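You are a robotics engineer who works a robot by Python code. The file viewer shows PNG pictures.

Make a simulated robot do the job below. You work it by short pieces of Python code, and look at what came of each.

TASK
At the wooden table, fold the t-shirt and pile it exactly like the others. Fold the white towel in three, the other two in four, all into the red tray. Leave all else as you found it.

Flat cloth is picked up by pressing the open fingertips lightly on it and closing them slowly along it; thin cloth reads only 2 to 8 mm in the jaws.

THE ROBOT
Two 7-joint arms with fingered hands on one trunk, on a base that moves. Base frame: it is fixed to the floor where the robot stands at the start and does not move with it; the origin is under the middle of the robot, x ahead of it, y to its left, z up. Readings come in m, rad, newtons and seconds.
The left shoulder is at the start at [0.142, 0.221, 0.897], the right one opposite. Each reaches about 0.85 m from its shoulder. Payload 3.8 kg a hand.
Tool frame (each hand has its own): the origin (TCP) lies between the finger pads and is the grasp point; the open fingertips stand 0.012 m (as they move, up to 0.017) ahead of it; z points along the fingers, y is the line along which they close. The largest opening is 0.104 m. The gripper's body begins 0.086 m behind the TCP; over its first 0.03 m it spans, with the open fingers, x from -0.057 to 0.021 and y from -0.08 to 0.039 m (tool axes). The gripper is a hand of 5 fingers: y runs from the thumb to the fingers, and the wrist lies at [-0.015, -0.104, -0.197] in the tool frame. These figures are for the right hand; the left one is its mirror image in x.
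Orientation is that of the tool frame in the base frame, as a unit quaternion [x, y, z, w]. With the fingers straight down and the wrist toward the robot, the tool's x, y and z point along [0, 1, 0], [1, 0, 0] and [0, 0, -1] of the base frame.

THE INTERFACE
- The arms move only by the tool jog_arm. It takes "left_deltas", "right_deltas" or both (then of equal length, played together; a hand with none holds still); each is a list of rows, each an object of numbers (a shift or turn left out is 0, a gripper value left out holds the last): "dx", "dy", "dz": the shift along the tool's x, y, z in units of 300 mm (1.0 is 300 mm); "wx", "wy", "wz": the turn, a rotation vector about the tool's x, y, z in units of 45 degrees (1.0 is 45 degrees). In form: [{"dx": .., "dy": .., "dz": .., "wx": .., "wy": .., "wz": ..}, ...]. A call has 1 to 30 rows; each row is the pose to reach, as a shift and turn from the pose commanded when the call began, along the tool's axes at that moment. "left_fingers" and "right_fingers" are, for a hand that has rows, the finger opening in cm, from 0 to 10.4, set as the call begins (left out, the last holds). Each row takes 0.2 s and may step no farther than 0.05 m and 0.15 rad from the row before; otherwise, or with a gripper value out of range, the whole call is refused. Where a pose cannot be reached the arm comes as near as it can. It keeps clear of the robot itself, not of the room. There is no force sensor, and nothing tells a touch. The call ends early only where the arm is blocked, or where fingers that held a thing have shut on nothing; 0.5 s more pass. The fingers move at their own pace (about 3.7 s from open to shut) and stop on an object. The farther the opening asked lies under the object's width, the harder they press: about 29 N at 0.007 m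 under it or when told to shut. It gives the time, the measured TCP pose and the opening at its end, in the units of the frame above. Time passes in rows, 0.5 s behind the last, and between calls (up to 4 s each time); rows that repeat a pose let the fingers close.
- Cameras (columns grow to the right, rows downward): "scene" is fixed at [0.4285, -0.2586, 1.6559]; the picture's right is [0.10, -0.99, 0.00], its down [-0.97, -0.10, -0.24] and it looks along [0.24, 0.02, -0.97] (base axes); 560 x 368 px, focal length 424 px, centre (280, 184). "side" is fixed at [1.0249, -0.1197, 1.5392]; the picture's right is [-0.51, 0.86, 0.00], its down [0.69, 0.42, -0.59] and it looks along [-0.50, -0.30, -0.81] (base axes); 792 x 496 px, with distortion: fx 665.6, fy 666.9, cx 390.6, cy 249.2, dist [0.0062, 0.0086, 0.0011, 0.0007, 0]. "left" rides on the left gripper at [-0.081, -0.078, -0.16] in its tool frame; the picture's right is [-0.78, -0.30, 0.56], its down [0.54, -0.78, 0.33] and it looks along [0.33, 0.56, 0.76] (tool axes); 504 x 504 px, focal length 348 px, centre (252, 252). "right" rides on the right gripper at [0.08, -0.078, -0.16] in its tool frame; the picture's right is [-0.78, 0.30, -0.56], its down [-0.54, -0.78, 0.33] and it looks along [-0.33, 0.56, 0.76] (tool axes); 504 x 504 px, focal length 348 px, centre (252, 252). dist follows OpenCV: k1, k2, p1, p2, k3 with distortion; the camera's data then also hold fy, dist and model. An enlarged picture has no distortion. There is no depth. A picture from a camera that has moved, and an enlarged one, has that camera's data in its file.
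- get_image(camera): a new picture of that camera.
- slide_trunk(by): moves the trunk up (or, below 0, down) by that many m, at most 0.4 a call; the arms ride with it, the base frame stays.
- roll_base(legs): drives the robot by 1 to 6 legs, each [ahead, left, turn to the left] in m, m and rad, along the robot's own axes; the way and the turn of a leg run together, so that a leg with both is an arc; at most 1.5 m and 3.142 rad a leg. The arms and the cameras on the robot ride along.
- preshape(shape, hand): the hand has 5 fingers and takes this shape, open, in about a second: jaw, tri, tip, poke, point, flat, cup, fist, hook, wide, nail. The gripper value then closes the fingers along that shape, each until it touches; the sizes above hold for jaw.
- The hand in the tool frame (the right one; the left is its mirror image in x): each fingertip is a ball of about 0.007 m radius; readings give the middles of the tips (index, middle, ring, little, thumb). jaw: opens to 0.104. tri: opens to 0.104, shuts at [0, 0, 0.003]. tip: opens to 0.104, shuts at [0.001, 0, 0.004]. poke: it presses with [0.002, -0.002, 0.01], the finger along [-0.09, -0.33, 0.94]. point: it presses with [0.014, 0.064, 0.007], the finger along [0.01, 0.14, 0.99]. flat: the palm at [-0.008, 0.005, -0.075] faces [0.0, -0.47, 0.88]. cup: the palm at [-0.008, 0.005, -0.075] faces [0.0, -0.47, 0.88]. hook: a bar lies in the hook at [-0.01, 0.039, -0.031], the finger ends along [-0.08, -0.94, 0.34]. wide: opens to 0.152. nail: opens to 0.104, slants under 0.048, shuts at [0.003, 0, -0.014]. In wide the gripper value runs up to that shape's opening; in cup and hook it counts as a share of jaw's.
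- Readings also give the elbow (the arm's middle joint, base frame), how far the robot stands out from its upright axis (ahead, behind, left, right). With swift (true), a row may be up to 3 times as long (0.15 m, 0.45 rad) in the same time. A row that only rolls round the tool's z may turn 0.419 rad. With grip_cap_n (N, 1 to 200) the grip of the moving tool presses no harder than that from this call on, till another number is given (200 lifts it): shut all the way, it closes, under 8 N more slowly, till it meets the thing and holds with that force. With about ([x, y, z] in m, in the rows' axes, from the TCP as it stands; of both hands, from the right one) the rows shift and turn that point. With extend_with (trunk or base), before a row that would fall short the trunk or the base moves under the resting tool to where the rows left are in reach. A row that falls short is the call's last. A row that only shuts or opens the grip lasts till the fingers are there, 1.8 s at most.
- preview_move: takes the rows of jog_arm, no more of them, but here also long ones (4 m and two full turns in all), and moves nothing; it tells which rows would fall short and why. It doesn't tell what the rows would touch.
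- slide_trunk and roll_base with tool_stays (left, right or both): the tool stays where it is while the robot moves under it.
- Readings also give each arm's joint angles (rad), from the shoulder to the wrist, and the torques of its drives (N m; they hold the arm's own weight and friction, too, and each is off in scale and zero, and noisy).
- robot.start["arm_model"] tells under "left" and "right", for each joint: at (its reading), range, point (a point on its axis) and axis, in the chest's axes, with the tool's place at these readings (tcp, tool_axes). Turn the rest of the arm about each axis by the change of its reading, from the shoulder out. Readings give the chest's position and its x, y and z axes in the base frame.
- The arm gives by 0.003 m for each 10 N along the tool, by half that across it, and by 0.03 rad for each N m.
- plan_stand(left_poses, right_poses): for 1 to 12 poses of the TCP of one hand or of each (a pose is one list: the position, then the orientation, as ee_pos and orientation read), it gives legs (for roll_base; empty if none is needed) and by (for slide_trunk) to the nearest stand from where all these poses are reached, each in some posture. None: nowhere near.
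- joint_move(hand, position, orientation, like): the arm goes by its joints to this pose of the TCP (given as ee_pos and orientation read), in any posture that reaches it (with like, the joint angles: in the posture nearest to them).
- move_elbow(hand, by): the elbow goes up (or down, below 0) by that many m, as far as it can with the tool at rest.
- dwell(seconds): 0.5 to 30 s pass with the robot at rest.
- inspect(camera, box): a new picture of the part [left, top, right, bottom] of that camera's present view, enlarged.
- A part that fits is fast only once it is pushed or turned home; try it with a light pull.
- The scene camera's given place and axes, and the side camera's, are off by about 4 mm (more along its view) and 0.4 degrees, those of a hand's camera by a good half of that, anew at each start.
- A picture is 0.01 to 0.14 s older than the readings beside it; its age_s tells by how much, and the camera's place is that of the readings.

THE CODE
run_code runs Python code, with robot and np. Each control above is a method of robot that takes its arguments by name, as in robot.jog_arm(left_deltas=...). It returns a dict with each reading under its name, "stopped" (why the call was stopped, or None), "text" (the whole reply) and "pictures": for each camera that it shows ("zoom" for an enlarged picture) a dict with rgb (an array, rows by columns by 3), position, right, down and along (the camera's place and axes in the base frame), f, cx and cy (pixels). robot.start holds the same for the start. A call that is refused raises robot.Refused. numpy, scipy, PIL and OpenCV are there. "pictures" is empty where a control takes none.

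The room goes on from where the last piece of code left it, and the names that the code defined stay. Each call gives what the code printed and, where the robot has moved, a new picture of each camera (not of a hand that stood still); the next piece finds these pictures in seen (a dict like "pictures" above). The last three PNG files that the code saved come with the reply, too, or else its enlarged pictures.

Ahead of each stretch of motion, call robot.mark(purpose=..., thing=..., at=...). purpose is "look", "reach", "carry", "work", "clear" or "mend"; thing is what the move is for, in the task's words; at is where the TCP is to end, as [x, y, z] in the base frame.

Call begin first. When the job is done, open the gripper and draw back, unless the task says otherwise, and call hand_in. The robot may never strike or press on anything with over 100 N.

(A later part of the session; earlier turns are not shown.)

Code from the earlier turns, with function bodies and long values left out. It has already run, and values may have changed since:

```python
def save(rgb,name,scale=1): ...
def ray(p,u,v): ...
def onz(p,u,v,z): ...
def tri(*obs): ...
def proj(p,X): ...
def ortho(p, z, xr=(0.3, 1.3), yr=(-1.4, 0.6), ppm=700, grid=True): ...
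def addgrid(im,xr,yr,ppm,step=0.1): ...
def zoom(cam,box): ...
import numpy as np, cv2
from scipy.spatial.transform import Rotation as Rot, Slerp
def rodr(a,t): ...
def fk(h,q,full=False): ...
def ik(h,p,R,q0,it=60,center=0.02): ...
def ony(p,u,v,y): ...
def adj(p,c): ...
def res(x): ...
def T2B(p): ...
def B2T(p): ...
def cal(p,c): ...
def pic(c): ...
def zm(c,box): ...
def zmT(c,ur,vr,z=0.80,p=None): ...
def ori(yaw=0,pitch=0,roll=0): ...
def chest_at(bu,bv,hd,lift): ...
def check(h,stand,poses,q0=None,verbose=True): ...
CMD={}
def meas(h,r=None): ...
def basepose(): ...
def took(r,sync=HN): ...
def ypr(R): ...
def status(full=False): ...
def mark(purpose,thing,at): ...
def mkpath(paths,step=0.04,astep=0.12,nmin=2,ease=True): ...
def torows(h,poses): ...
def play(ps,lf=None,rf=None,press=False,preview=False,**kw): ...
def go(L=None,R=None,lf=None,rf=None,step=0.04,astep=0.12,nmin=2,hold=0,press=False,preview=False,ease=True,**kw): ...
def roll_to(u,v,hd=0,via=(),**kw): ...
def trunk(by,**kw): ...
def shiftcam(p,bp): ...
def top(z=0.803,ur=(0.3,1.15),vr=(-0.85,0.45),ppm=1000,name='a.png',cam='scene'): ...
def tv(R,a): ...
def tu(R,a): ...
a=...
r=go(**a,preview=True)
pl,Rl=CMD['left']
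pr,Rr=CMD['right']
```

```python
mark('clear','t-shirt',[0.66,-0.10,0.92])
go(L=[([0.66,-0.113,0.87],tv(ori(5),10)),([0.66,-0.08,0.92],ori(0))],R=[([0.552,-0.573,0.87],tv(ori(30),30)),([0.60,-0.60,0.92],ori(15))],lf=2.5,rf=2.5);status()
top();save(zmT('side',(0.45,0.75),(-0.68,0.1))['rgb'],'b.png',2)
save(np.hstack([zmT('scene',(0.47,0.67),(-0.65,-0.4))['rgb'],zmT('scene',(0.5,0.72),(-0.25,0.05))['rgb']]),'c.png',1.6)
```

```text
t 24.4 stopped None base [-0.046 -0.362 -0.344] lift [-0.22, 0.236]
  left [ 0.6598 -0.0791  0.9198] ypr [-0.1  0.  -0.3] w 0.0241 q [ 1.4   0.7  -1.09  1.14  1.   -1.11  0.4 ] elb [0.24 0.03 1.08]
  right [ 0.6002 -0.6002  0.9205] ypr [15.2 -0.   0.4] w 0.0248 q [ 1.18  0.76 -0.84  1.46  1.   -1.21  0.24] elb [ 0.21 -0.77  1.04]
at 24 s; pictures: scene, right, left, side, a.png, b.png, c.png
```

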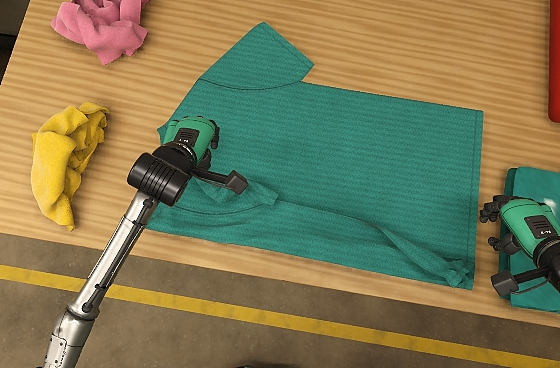

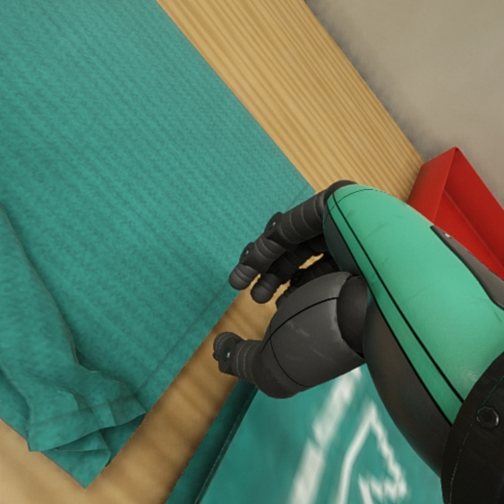

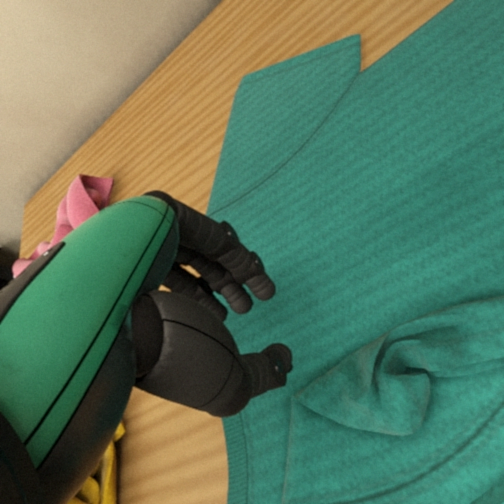

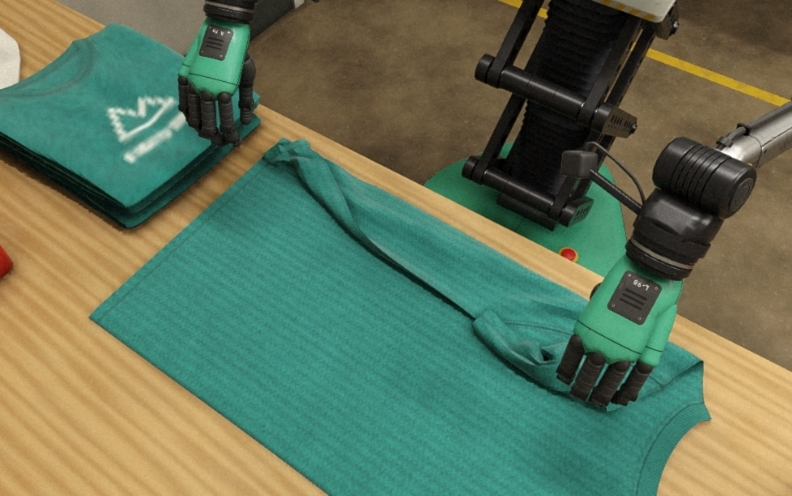

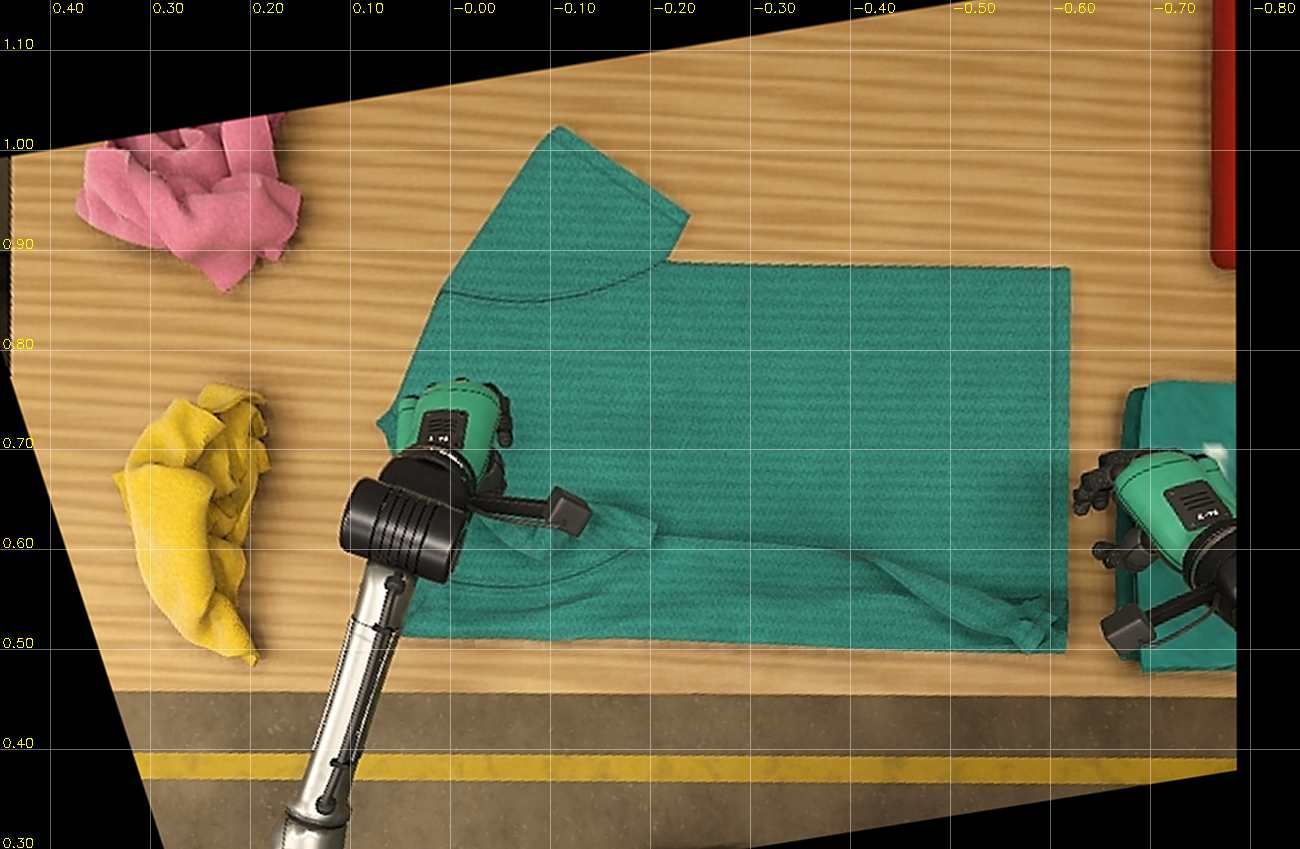

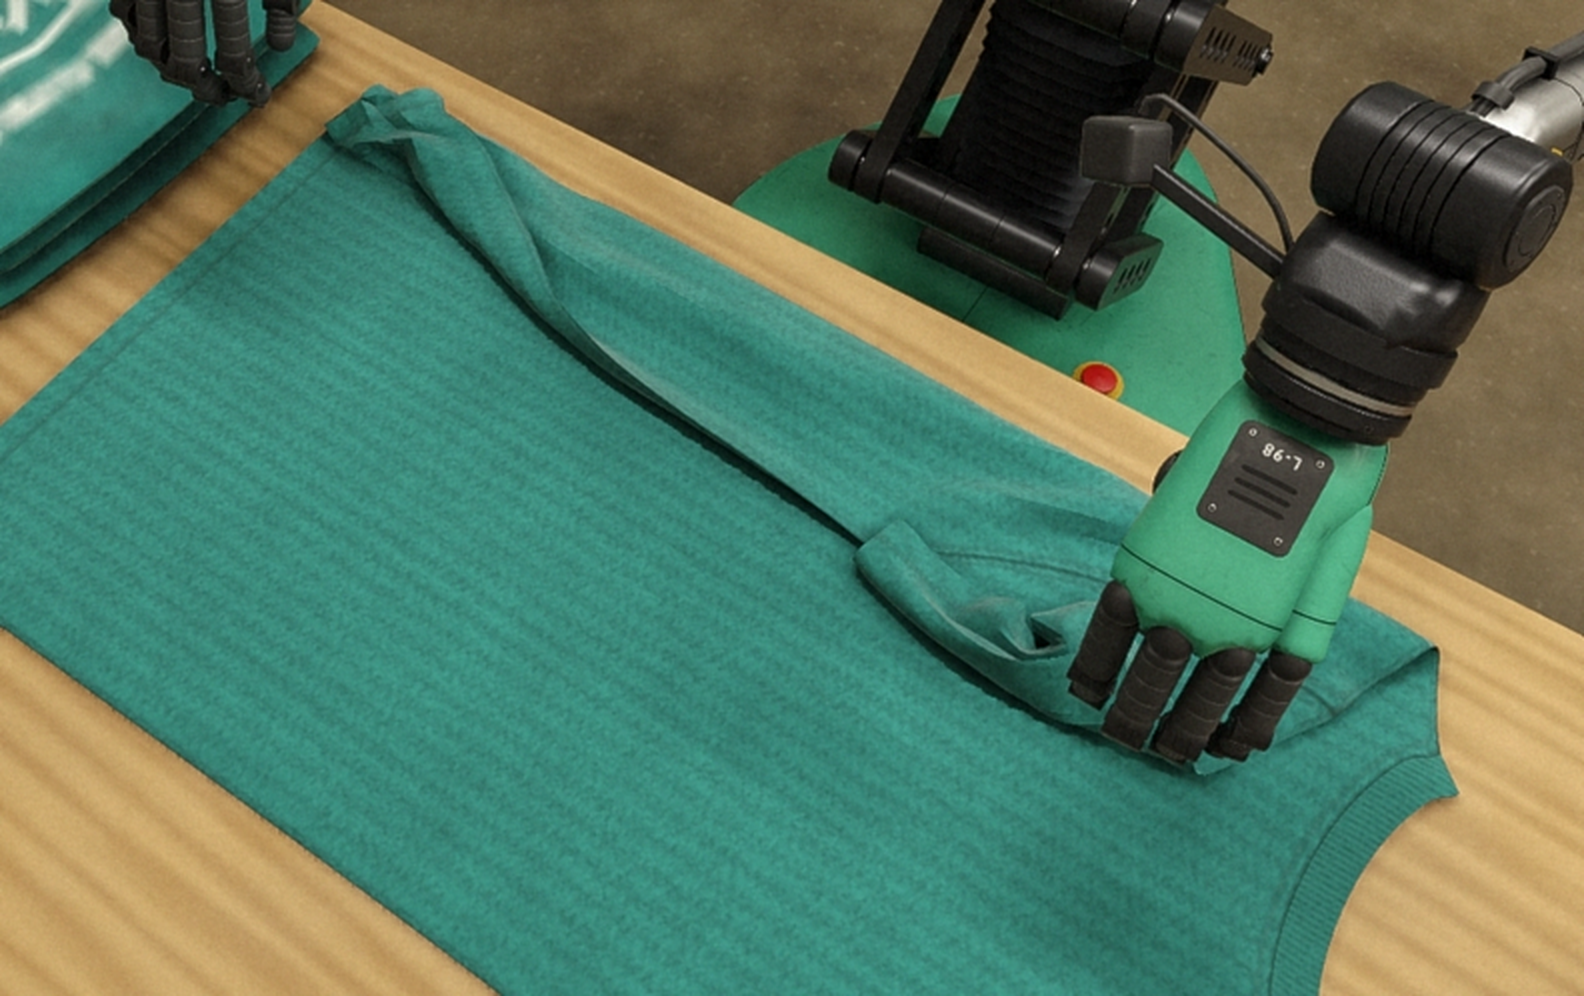

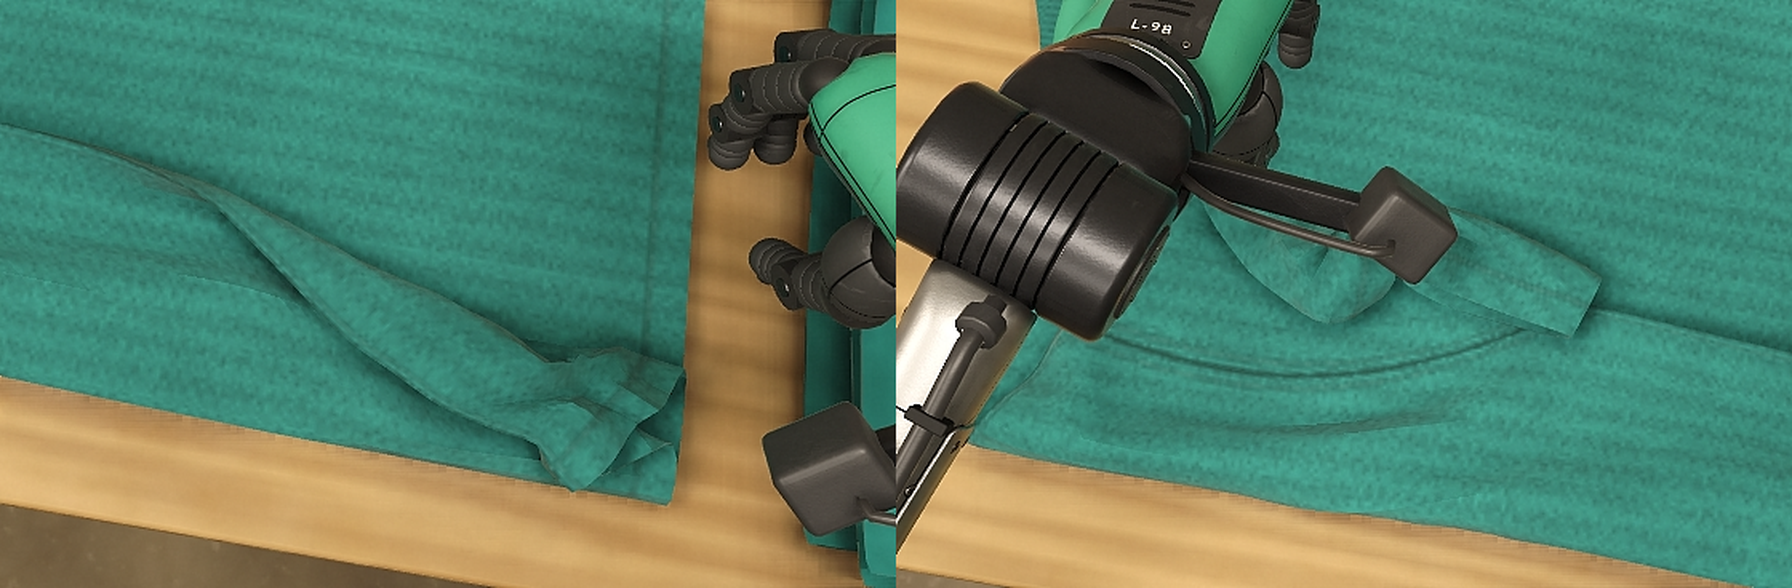

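```python
mark('mend','t-shirt',[0.71,-0.10,0.826])
a=dict(L=[([0.585,-0.095,0.88],ori(0)),([0.562,-0.10,0.832],ori(0))],R=[([0.51,-0.575,0.875],ori(15)),([0.482,-0.565,0.832],ori(15))],lf=0.5,rf=0.5)
go(**a)
go(L=[([0.575,-0.10,0.826],ori(0)),([0.64,-0.10,0.826],ori(0,3)),([0.715,-0.10,0.826],ori(0,12))],
   R=[([0.495,-0.567,0.824],ori(15)),([0.55,-0.583,0.8225],ori(20)),([0.615,-0.60,0.8225],ori(28))],step=0.015);status()
top();save(zmT('side',(0.45,0.75),(-0.68,0.1))['rgb'],'b.png',2)
```

```text
t 28.9 stopped None base [-0.046 -0.362 -0.344] lift [-0.22, 0.236]
  left [ 0.715  -0.0996  0.826 ] ypr [-0.  11.6 -0.3] w 0.0057 q [ 1.27  0.53 -1.11  0.88  0.81 -0.68  0.45] elb [ 0.25 -0.02  1.04]
  right [ 0.6142 -0.6007  0.8219] ypr [27.7 -0.1  0.4] w 0.0046 q [ 1.1   0.68 -0.9   1.22  1.15 -0.99 -0.16] elb [ 0.21 -0.75  1.02]
at 29 s; pictures: scene, right, left, side, a.png, b.png
```

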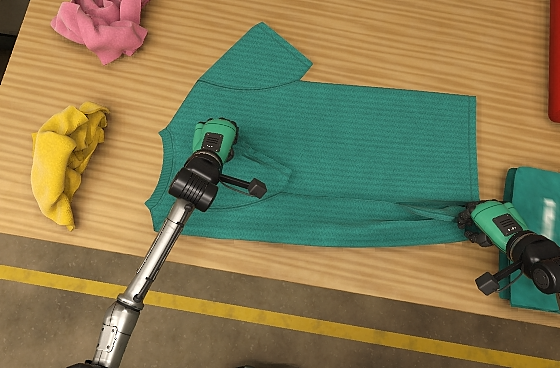

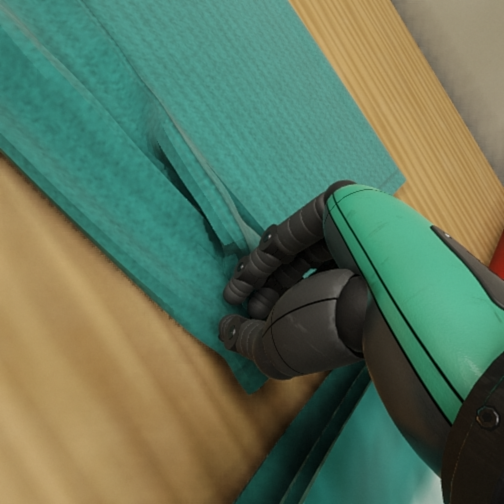

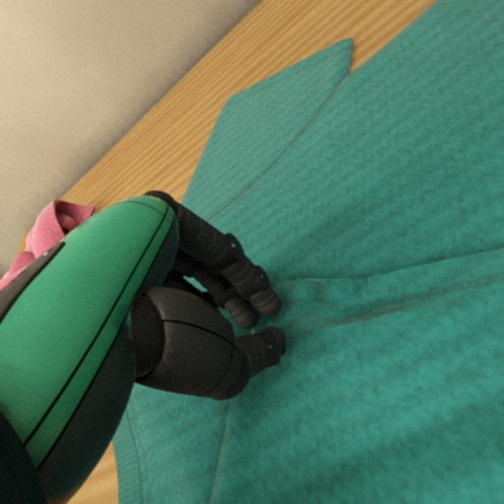

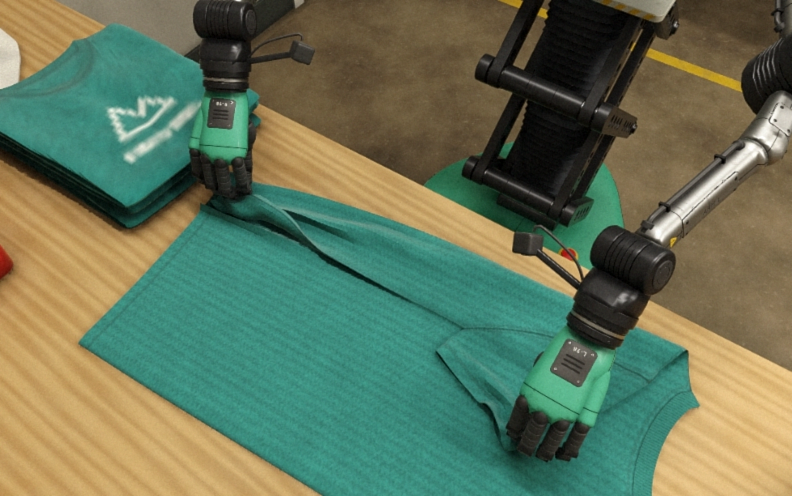

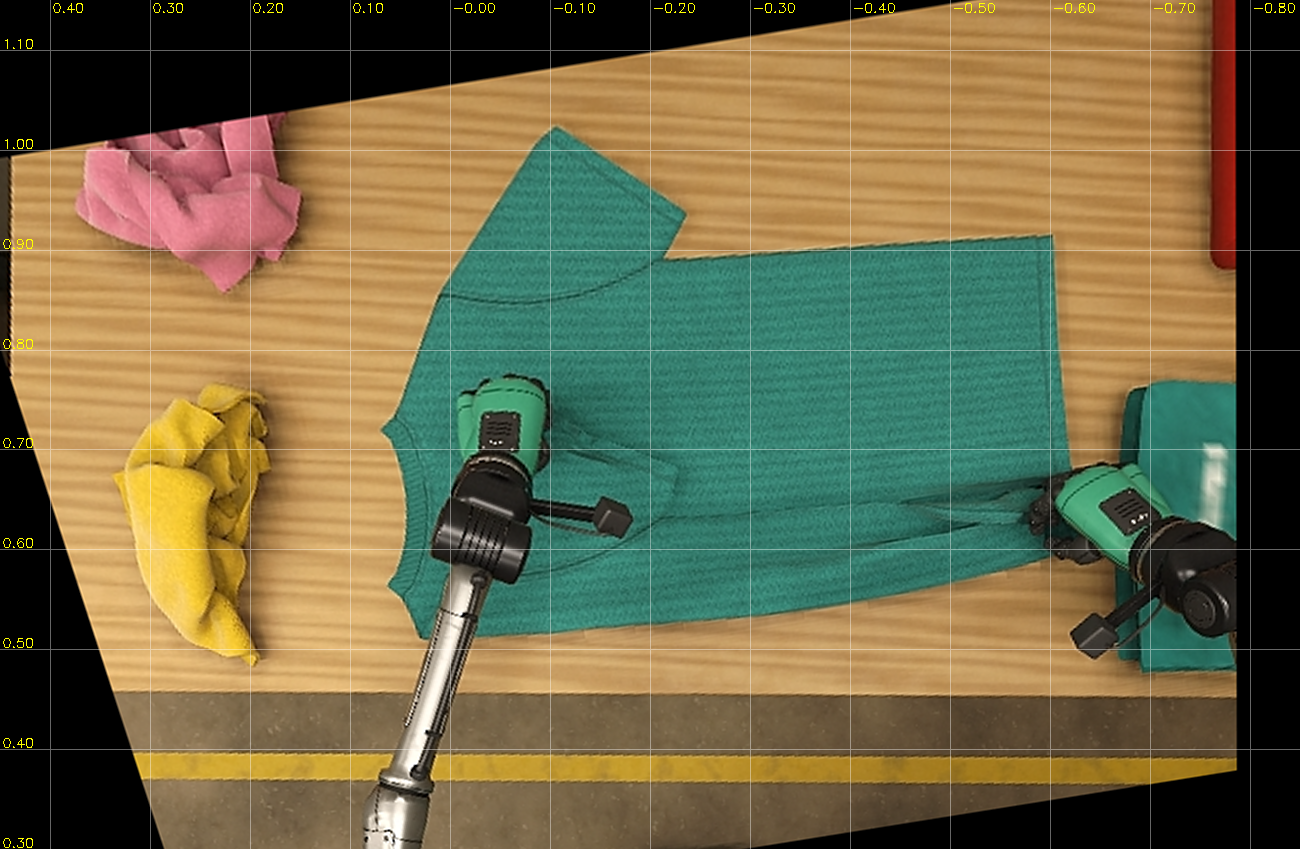

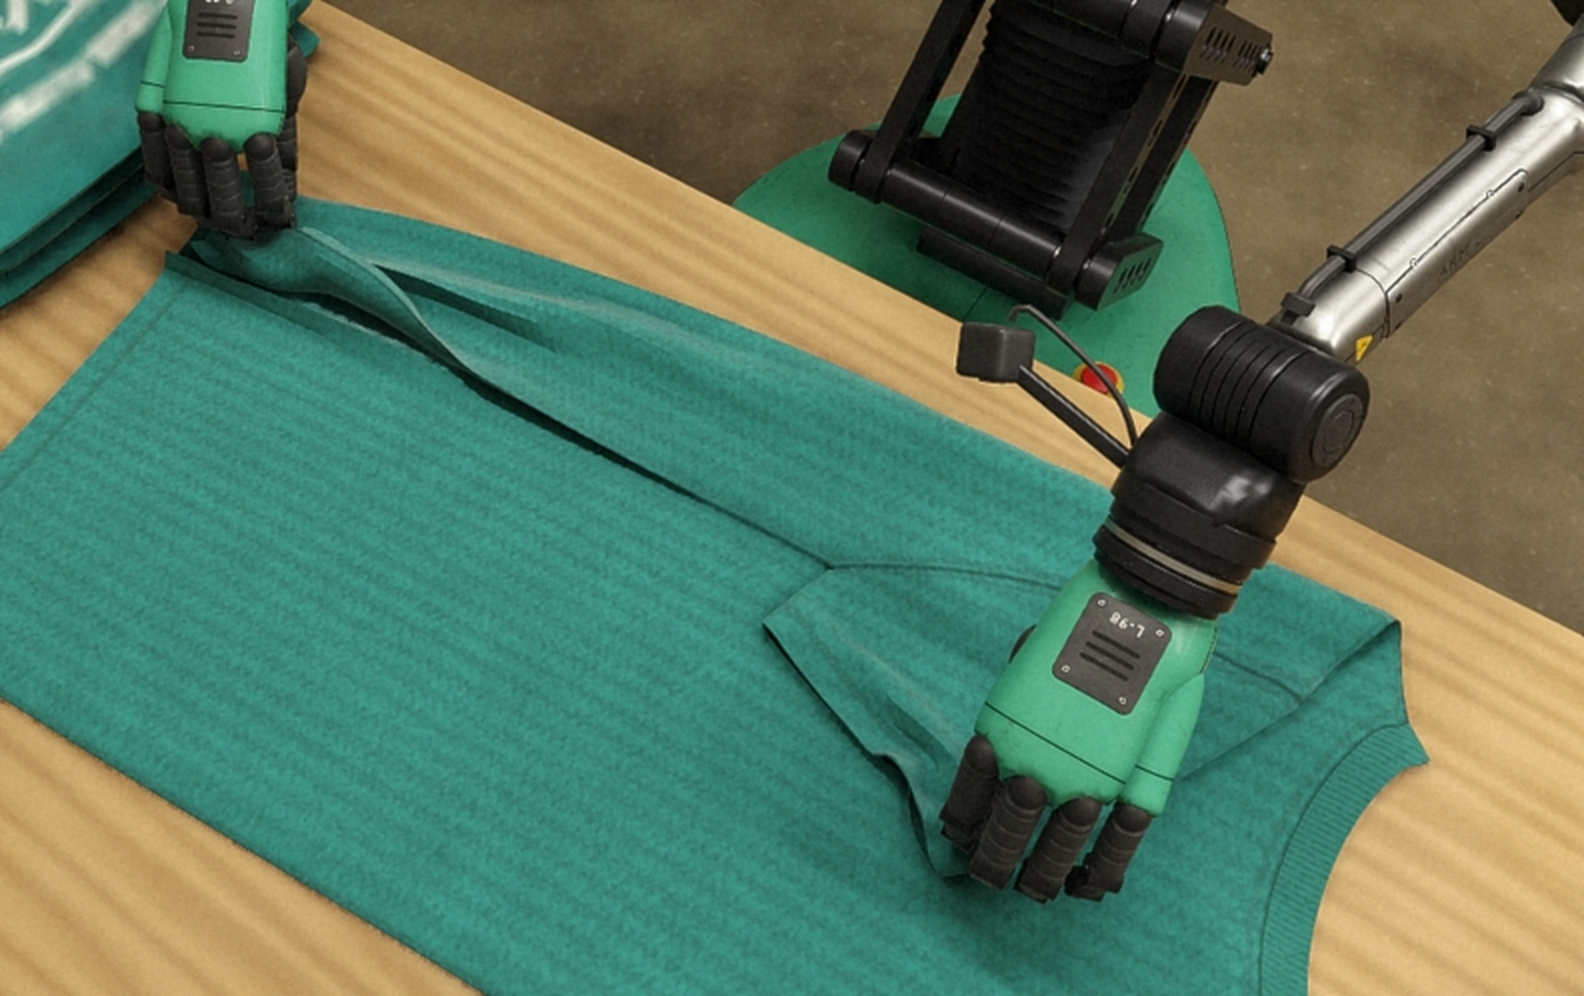

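```python
save(zm('right',[100,120,380,420])['rgb'],'a.png',2)
save(zm('side',[170,150,330,260])['rgb'],'b.png',1.8)
save(zmT('scene',(0.55,0.72),(-0.66,-0.42))['rgb'],'c.png',2)
status(True)
```

```text
t 28.9 stopped None base [-0.046 -0.362 -0.344] lift [-0.22, 0.236]
  left [ 0.715  -0.0996  0.826 ] ypr [-0.  11.6 -0.3] w 0.0057 q [ 1.27  0.53 -1.11  0.88  0.81 -0.68  0.45] elb [ 0.25 -0.02  1.04]
    tips [[-0.0055, 0.0093, 0.0041], [0.0109, 0.0101, 0.0044], [0.0274, 0.0099, 0.0012], [0.0429, 0.0118, -0.0123], [-0.0003, -0.011, 0.0032]] tq [18.57, 0.24, 6.88, 3.26, -0.13, 0.78, 0.3]
  right [ 0.6142 -0.6007  0.8219] ypr [27.7 -0.1  0.4] w 0.0046 q [ 1.1   0.68 -0.9   1.22  1.15 -0.99 -0.16] elb [ 0.21 -0.75  1.02]
    tips [[0.006, 0.0096, 0.0039], [-0.0113, 0.0097, 0.0038], [-0.0274, 0.0099, 0.0009], [-0.043, 0.0124, -0.0123], [0.0009, -0.0093, 0.0037]] tq [12.8, 2.56, 4.99, 3.72, 0.02, 0.59, -0.01]
at 29 s; pictures: a.png, b.png, c.png
```

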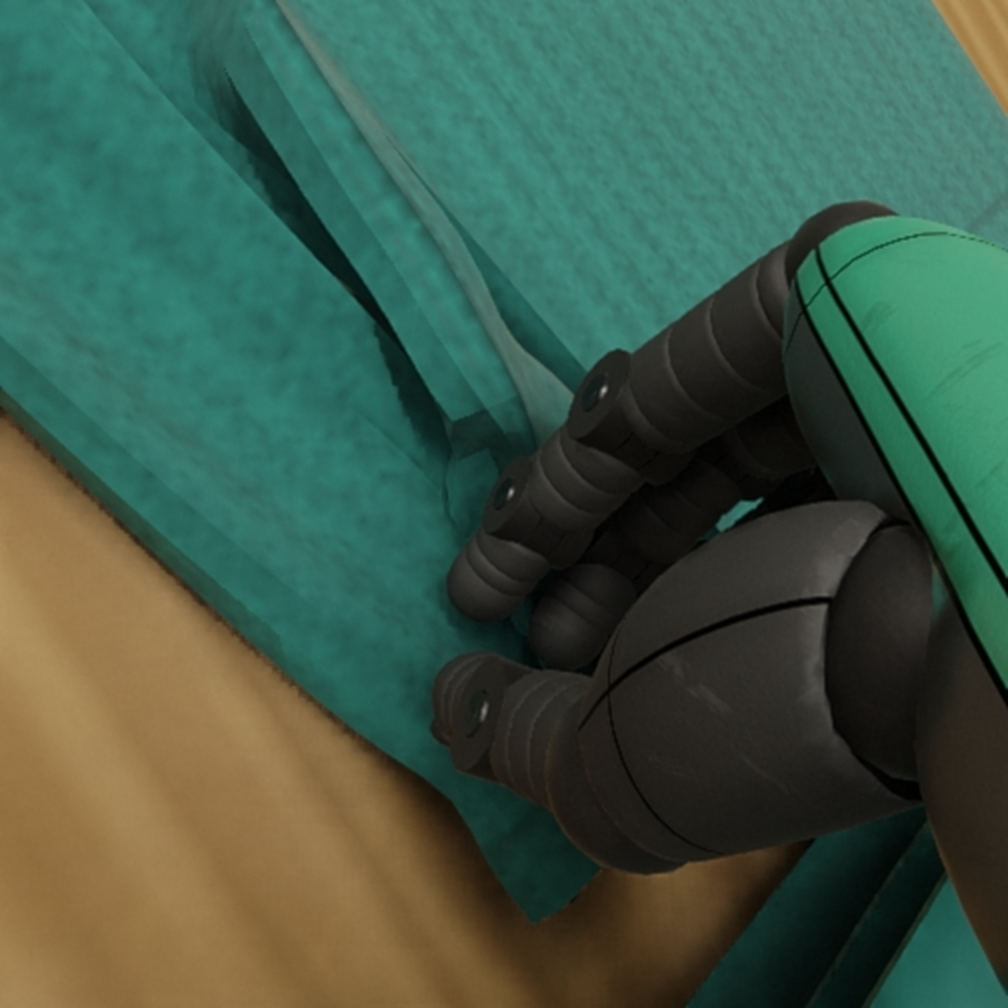

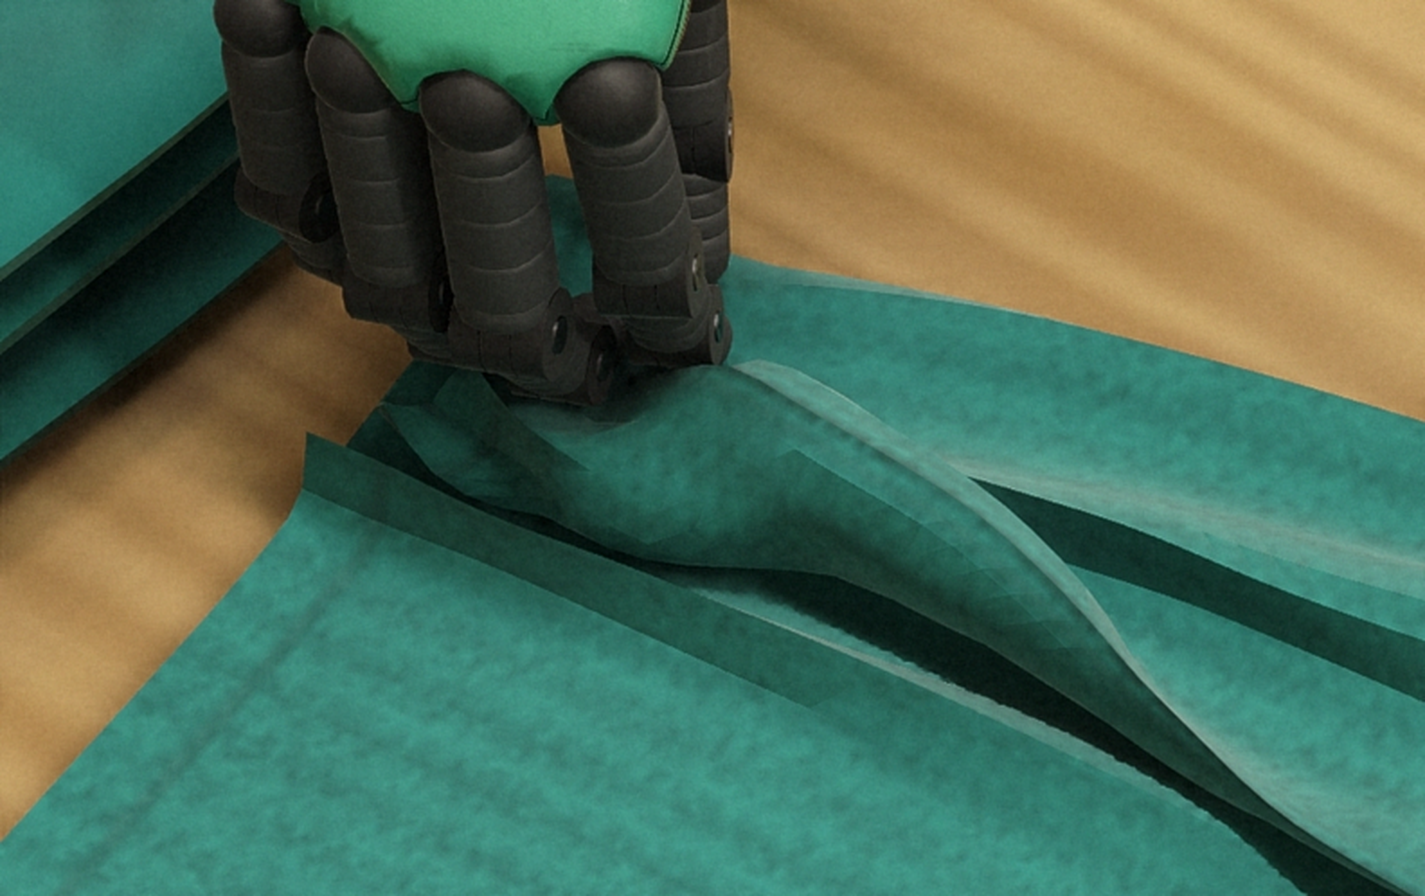

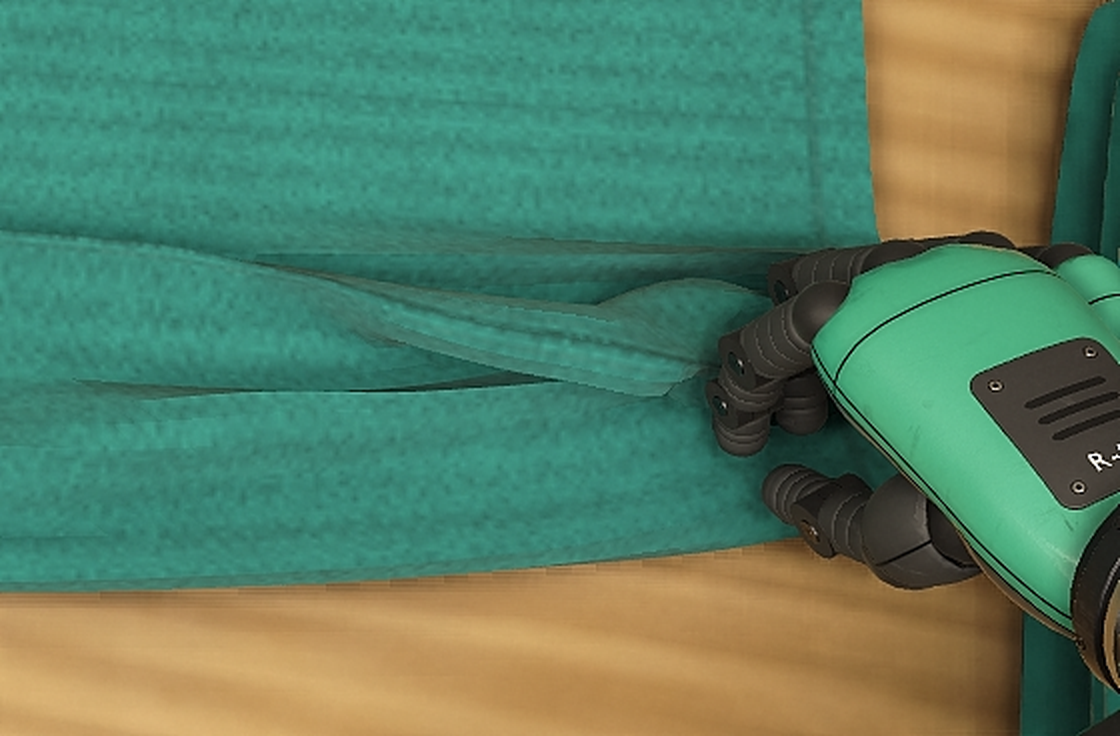

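```python
mark('mend','t-shirt',[0.52,-0.595,0.816])
go(L=[([0.715,-0.10,0.835],ori(0,12)),([0.715,-0.10,0.85],ori(0,10)),([0.70,-0.09,0.90],ori(0,5))],
   R=[([0.614,-0.60,0.8165],ori(28)),([0.60,-0.60,0.8155],ori(28)),([0.517,-0.598,0.8155],ori(28))],step=0.013,press=True);status(True)
top();save(zm('side',[170,110,400,260])['rgb'],'b.png',1.8)
```

```text
off left [-0.0001  0.0003 -0.0005] 0.008
  off right [ 0.0021 -0.0003  0.0019] 0.011
t 31.4 stopped None base [-0.046 -0.362 -0.344] lift [-0.22, 0.236]
  left [ 0.6999 -0.0897  0.8995] ypr [0.3 5.3 0.2] w 0.0057 q [ 1.4   0.59 -1.11  0.96  0.94 -0.95  0.38] elb [ 0.26 -0.    1.07]
    tips [[-0.0055, 0.0093, 0.0041], [0.0109, 0.0101, 0.0044], [0.0274, 0.0099, 0.0012], [0.0429, 0.0118, -0.0123], [-0.0003, -0.011, 0.0032]] tq [19.54, -0.89, 7.38, 2.45, -0.07, 0.7, 0.23]
  right [ 0.5191 -0.5983  0.8174] ypr [28.3  0.4 -0.4] w 0.0057 q [ 0.9   0.99 -0.89  1.72  1.08 -0.94  0.1 ] elb [ 0.14 -0.82  1.02]
    tips [[0.0057, 0.0093, 0.003], [-0.0119, 0.0094, 0.0036], [-0.0274, 0.0099, 0.0009], [-0.043, 0.0124, -0.0123], [0.0002, -0.0097, 0.0032]] tq [7.8, 3.72, 4.07, 2.28, 0.24, -0.13, -0.07]
at 31 s; pictures: scene, right, left, side, a.png, b.png
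```

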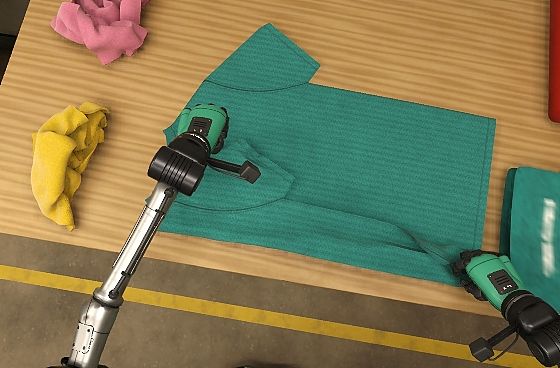

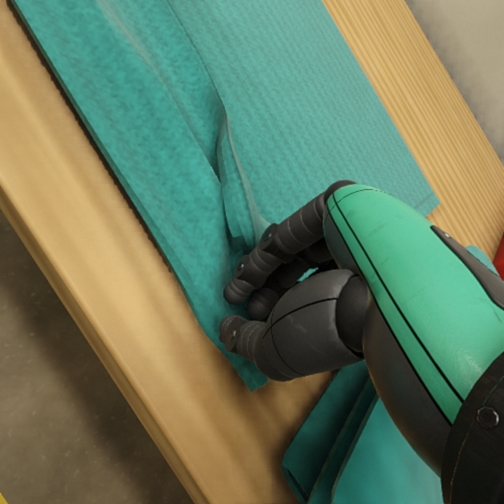

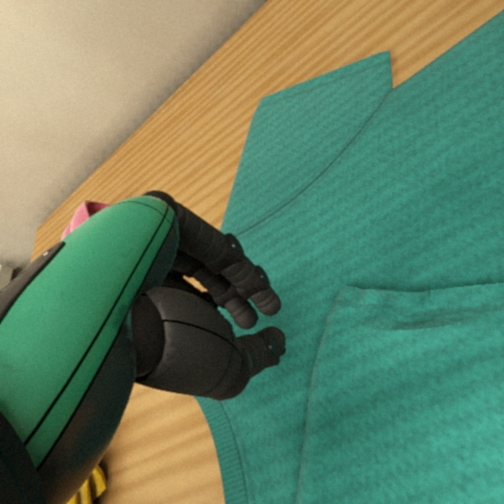

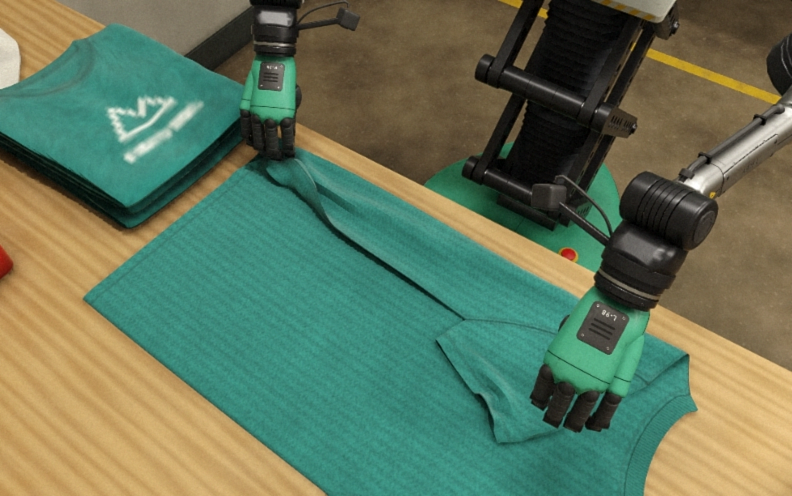

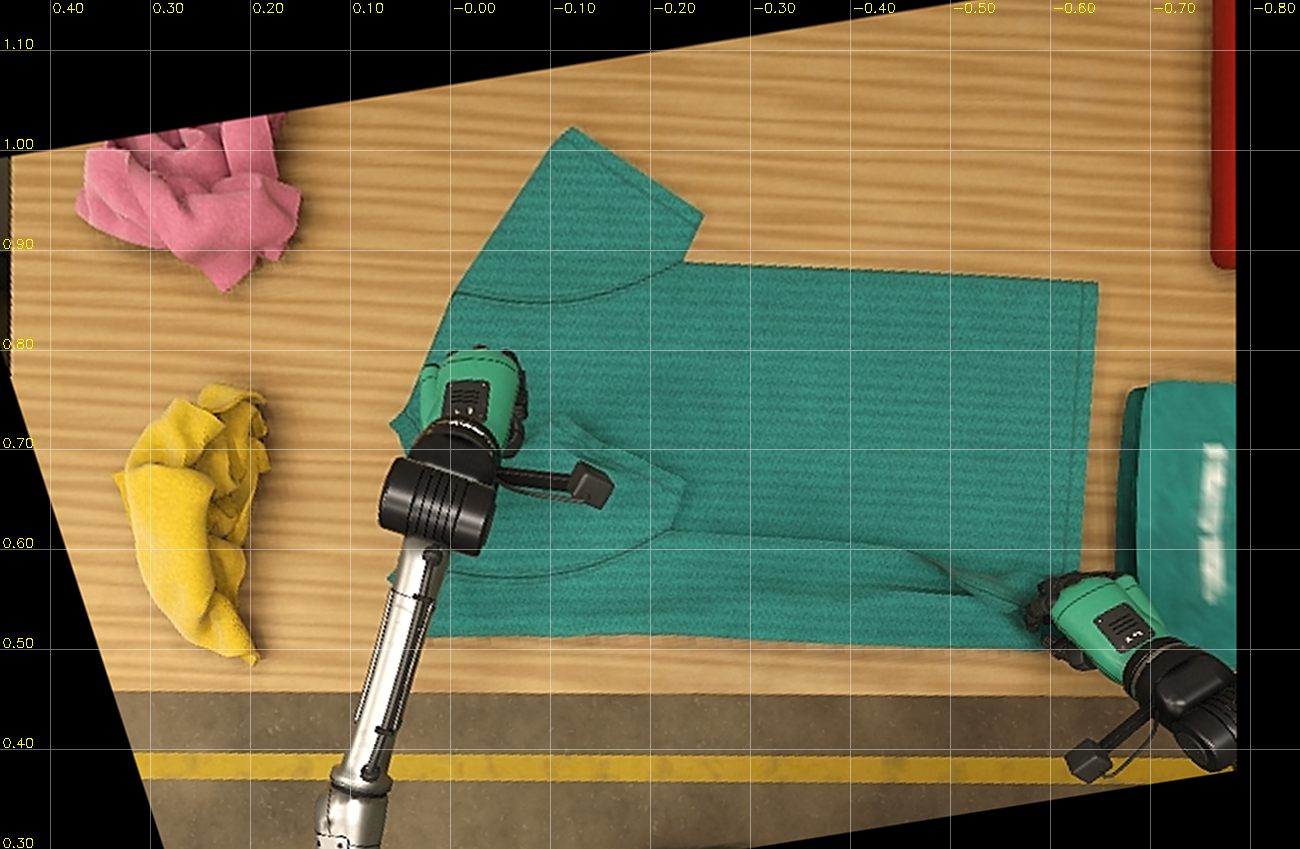

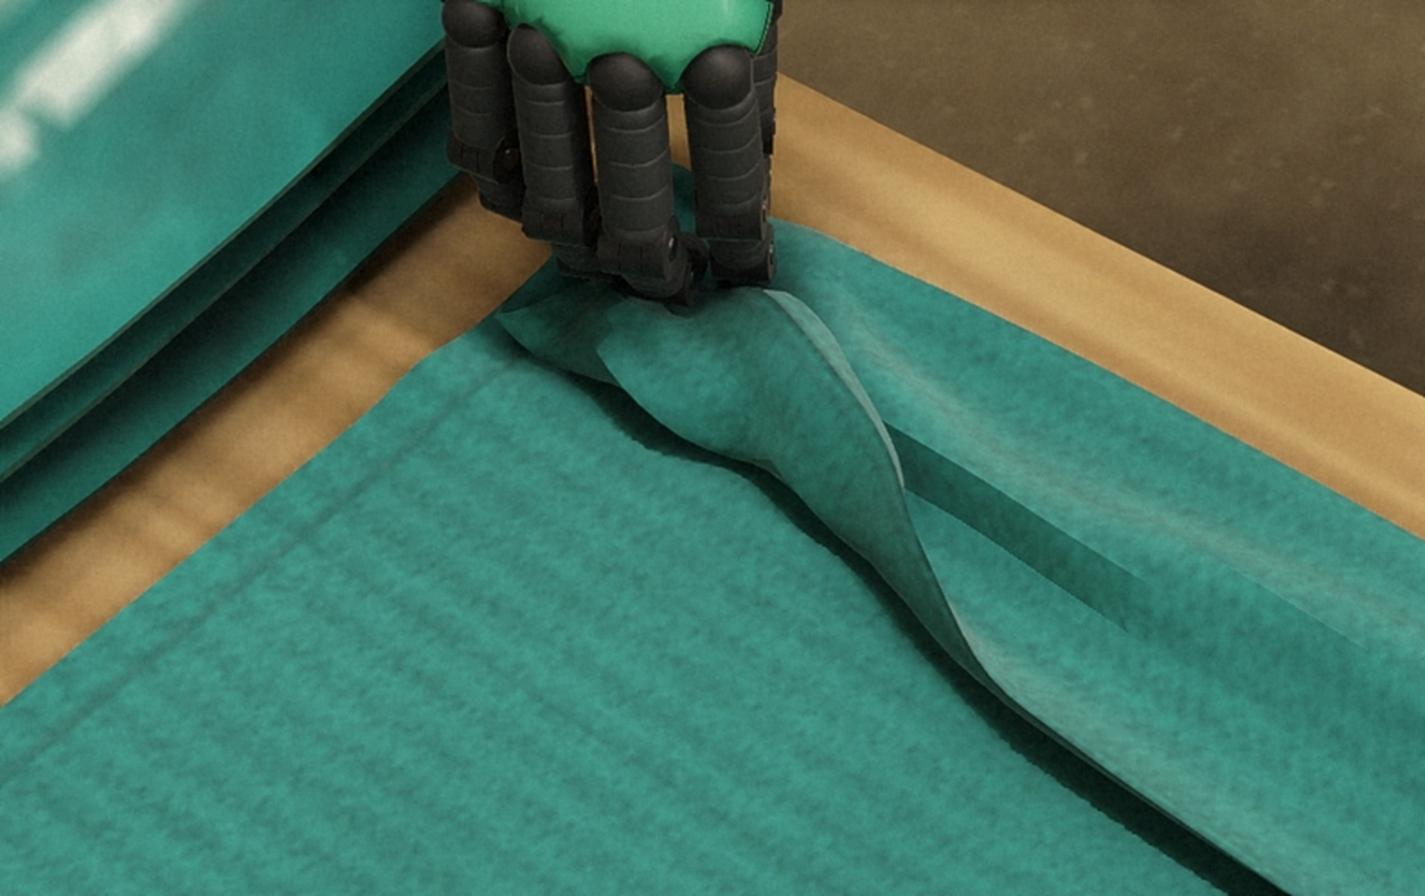

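```python
CMD['left']=meas('left')
mark('mend','t-shirt',[0.60,-0.60,0.828])
go(R=[([0.517,-0.597,0.828],ori(28)),([0.55,-0.592,0.828],ori(28)),([0.595,-0.595,0.827],ori(28)),([0.625,-0.595,0.86],ori(22)),([0.62,-0.60,0.90],ori(15))],step=0.015);status()
top();save(zm('side',[170,110,400,260])['rgb'],'b.png',1.8)
```

```text
t 34.6 stopped None base [-0.046 -0.362 -0.344] lift [-0.22, 0.236]
  left [ 0.7002 -0.0899  0.8995] ypr [0.3 5.3 0.2] w 0.0057 q [ 1.41  0.59 -1.11  0.96  0.94 -0.95  0.39] elb [ 0.26 -0.    1.07]
  right [ 0.6204 -0.6001  0.8998] ypr [15.3  0.2 -0.3] w 0.0061 q [ 1.21  0.72 -0.91  1.35  1.   -1.14  0.2 ] elb [ 0.22 -0.76  1.04]
at 35 s; pictures: scene, right, side, a.png, b.png
```

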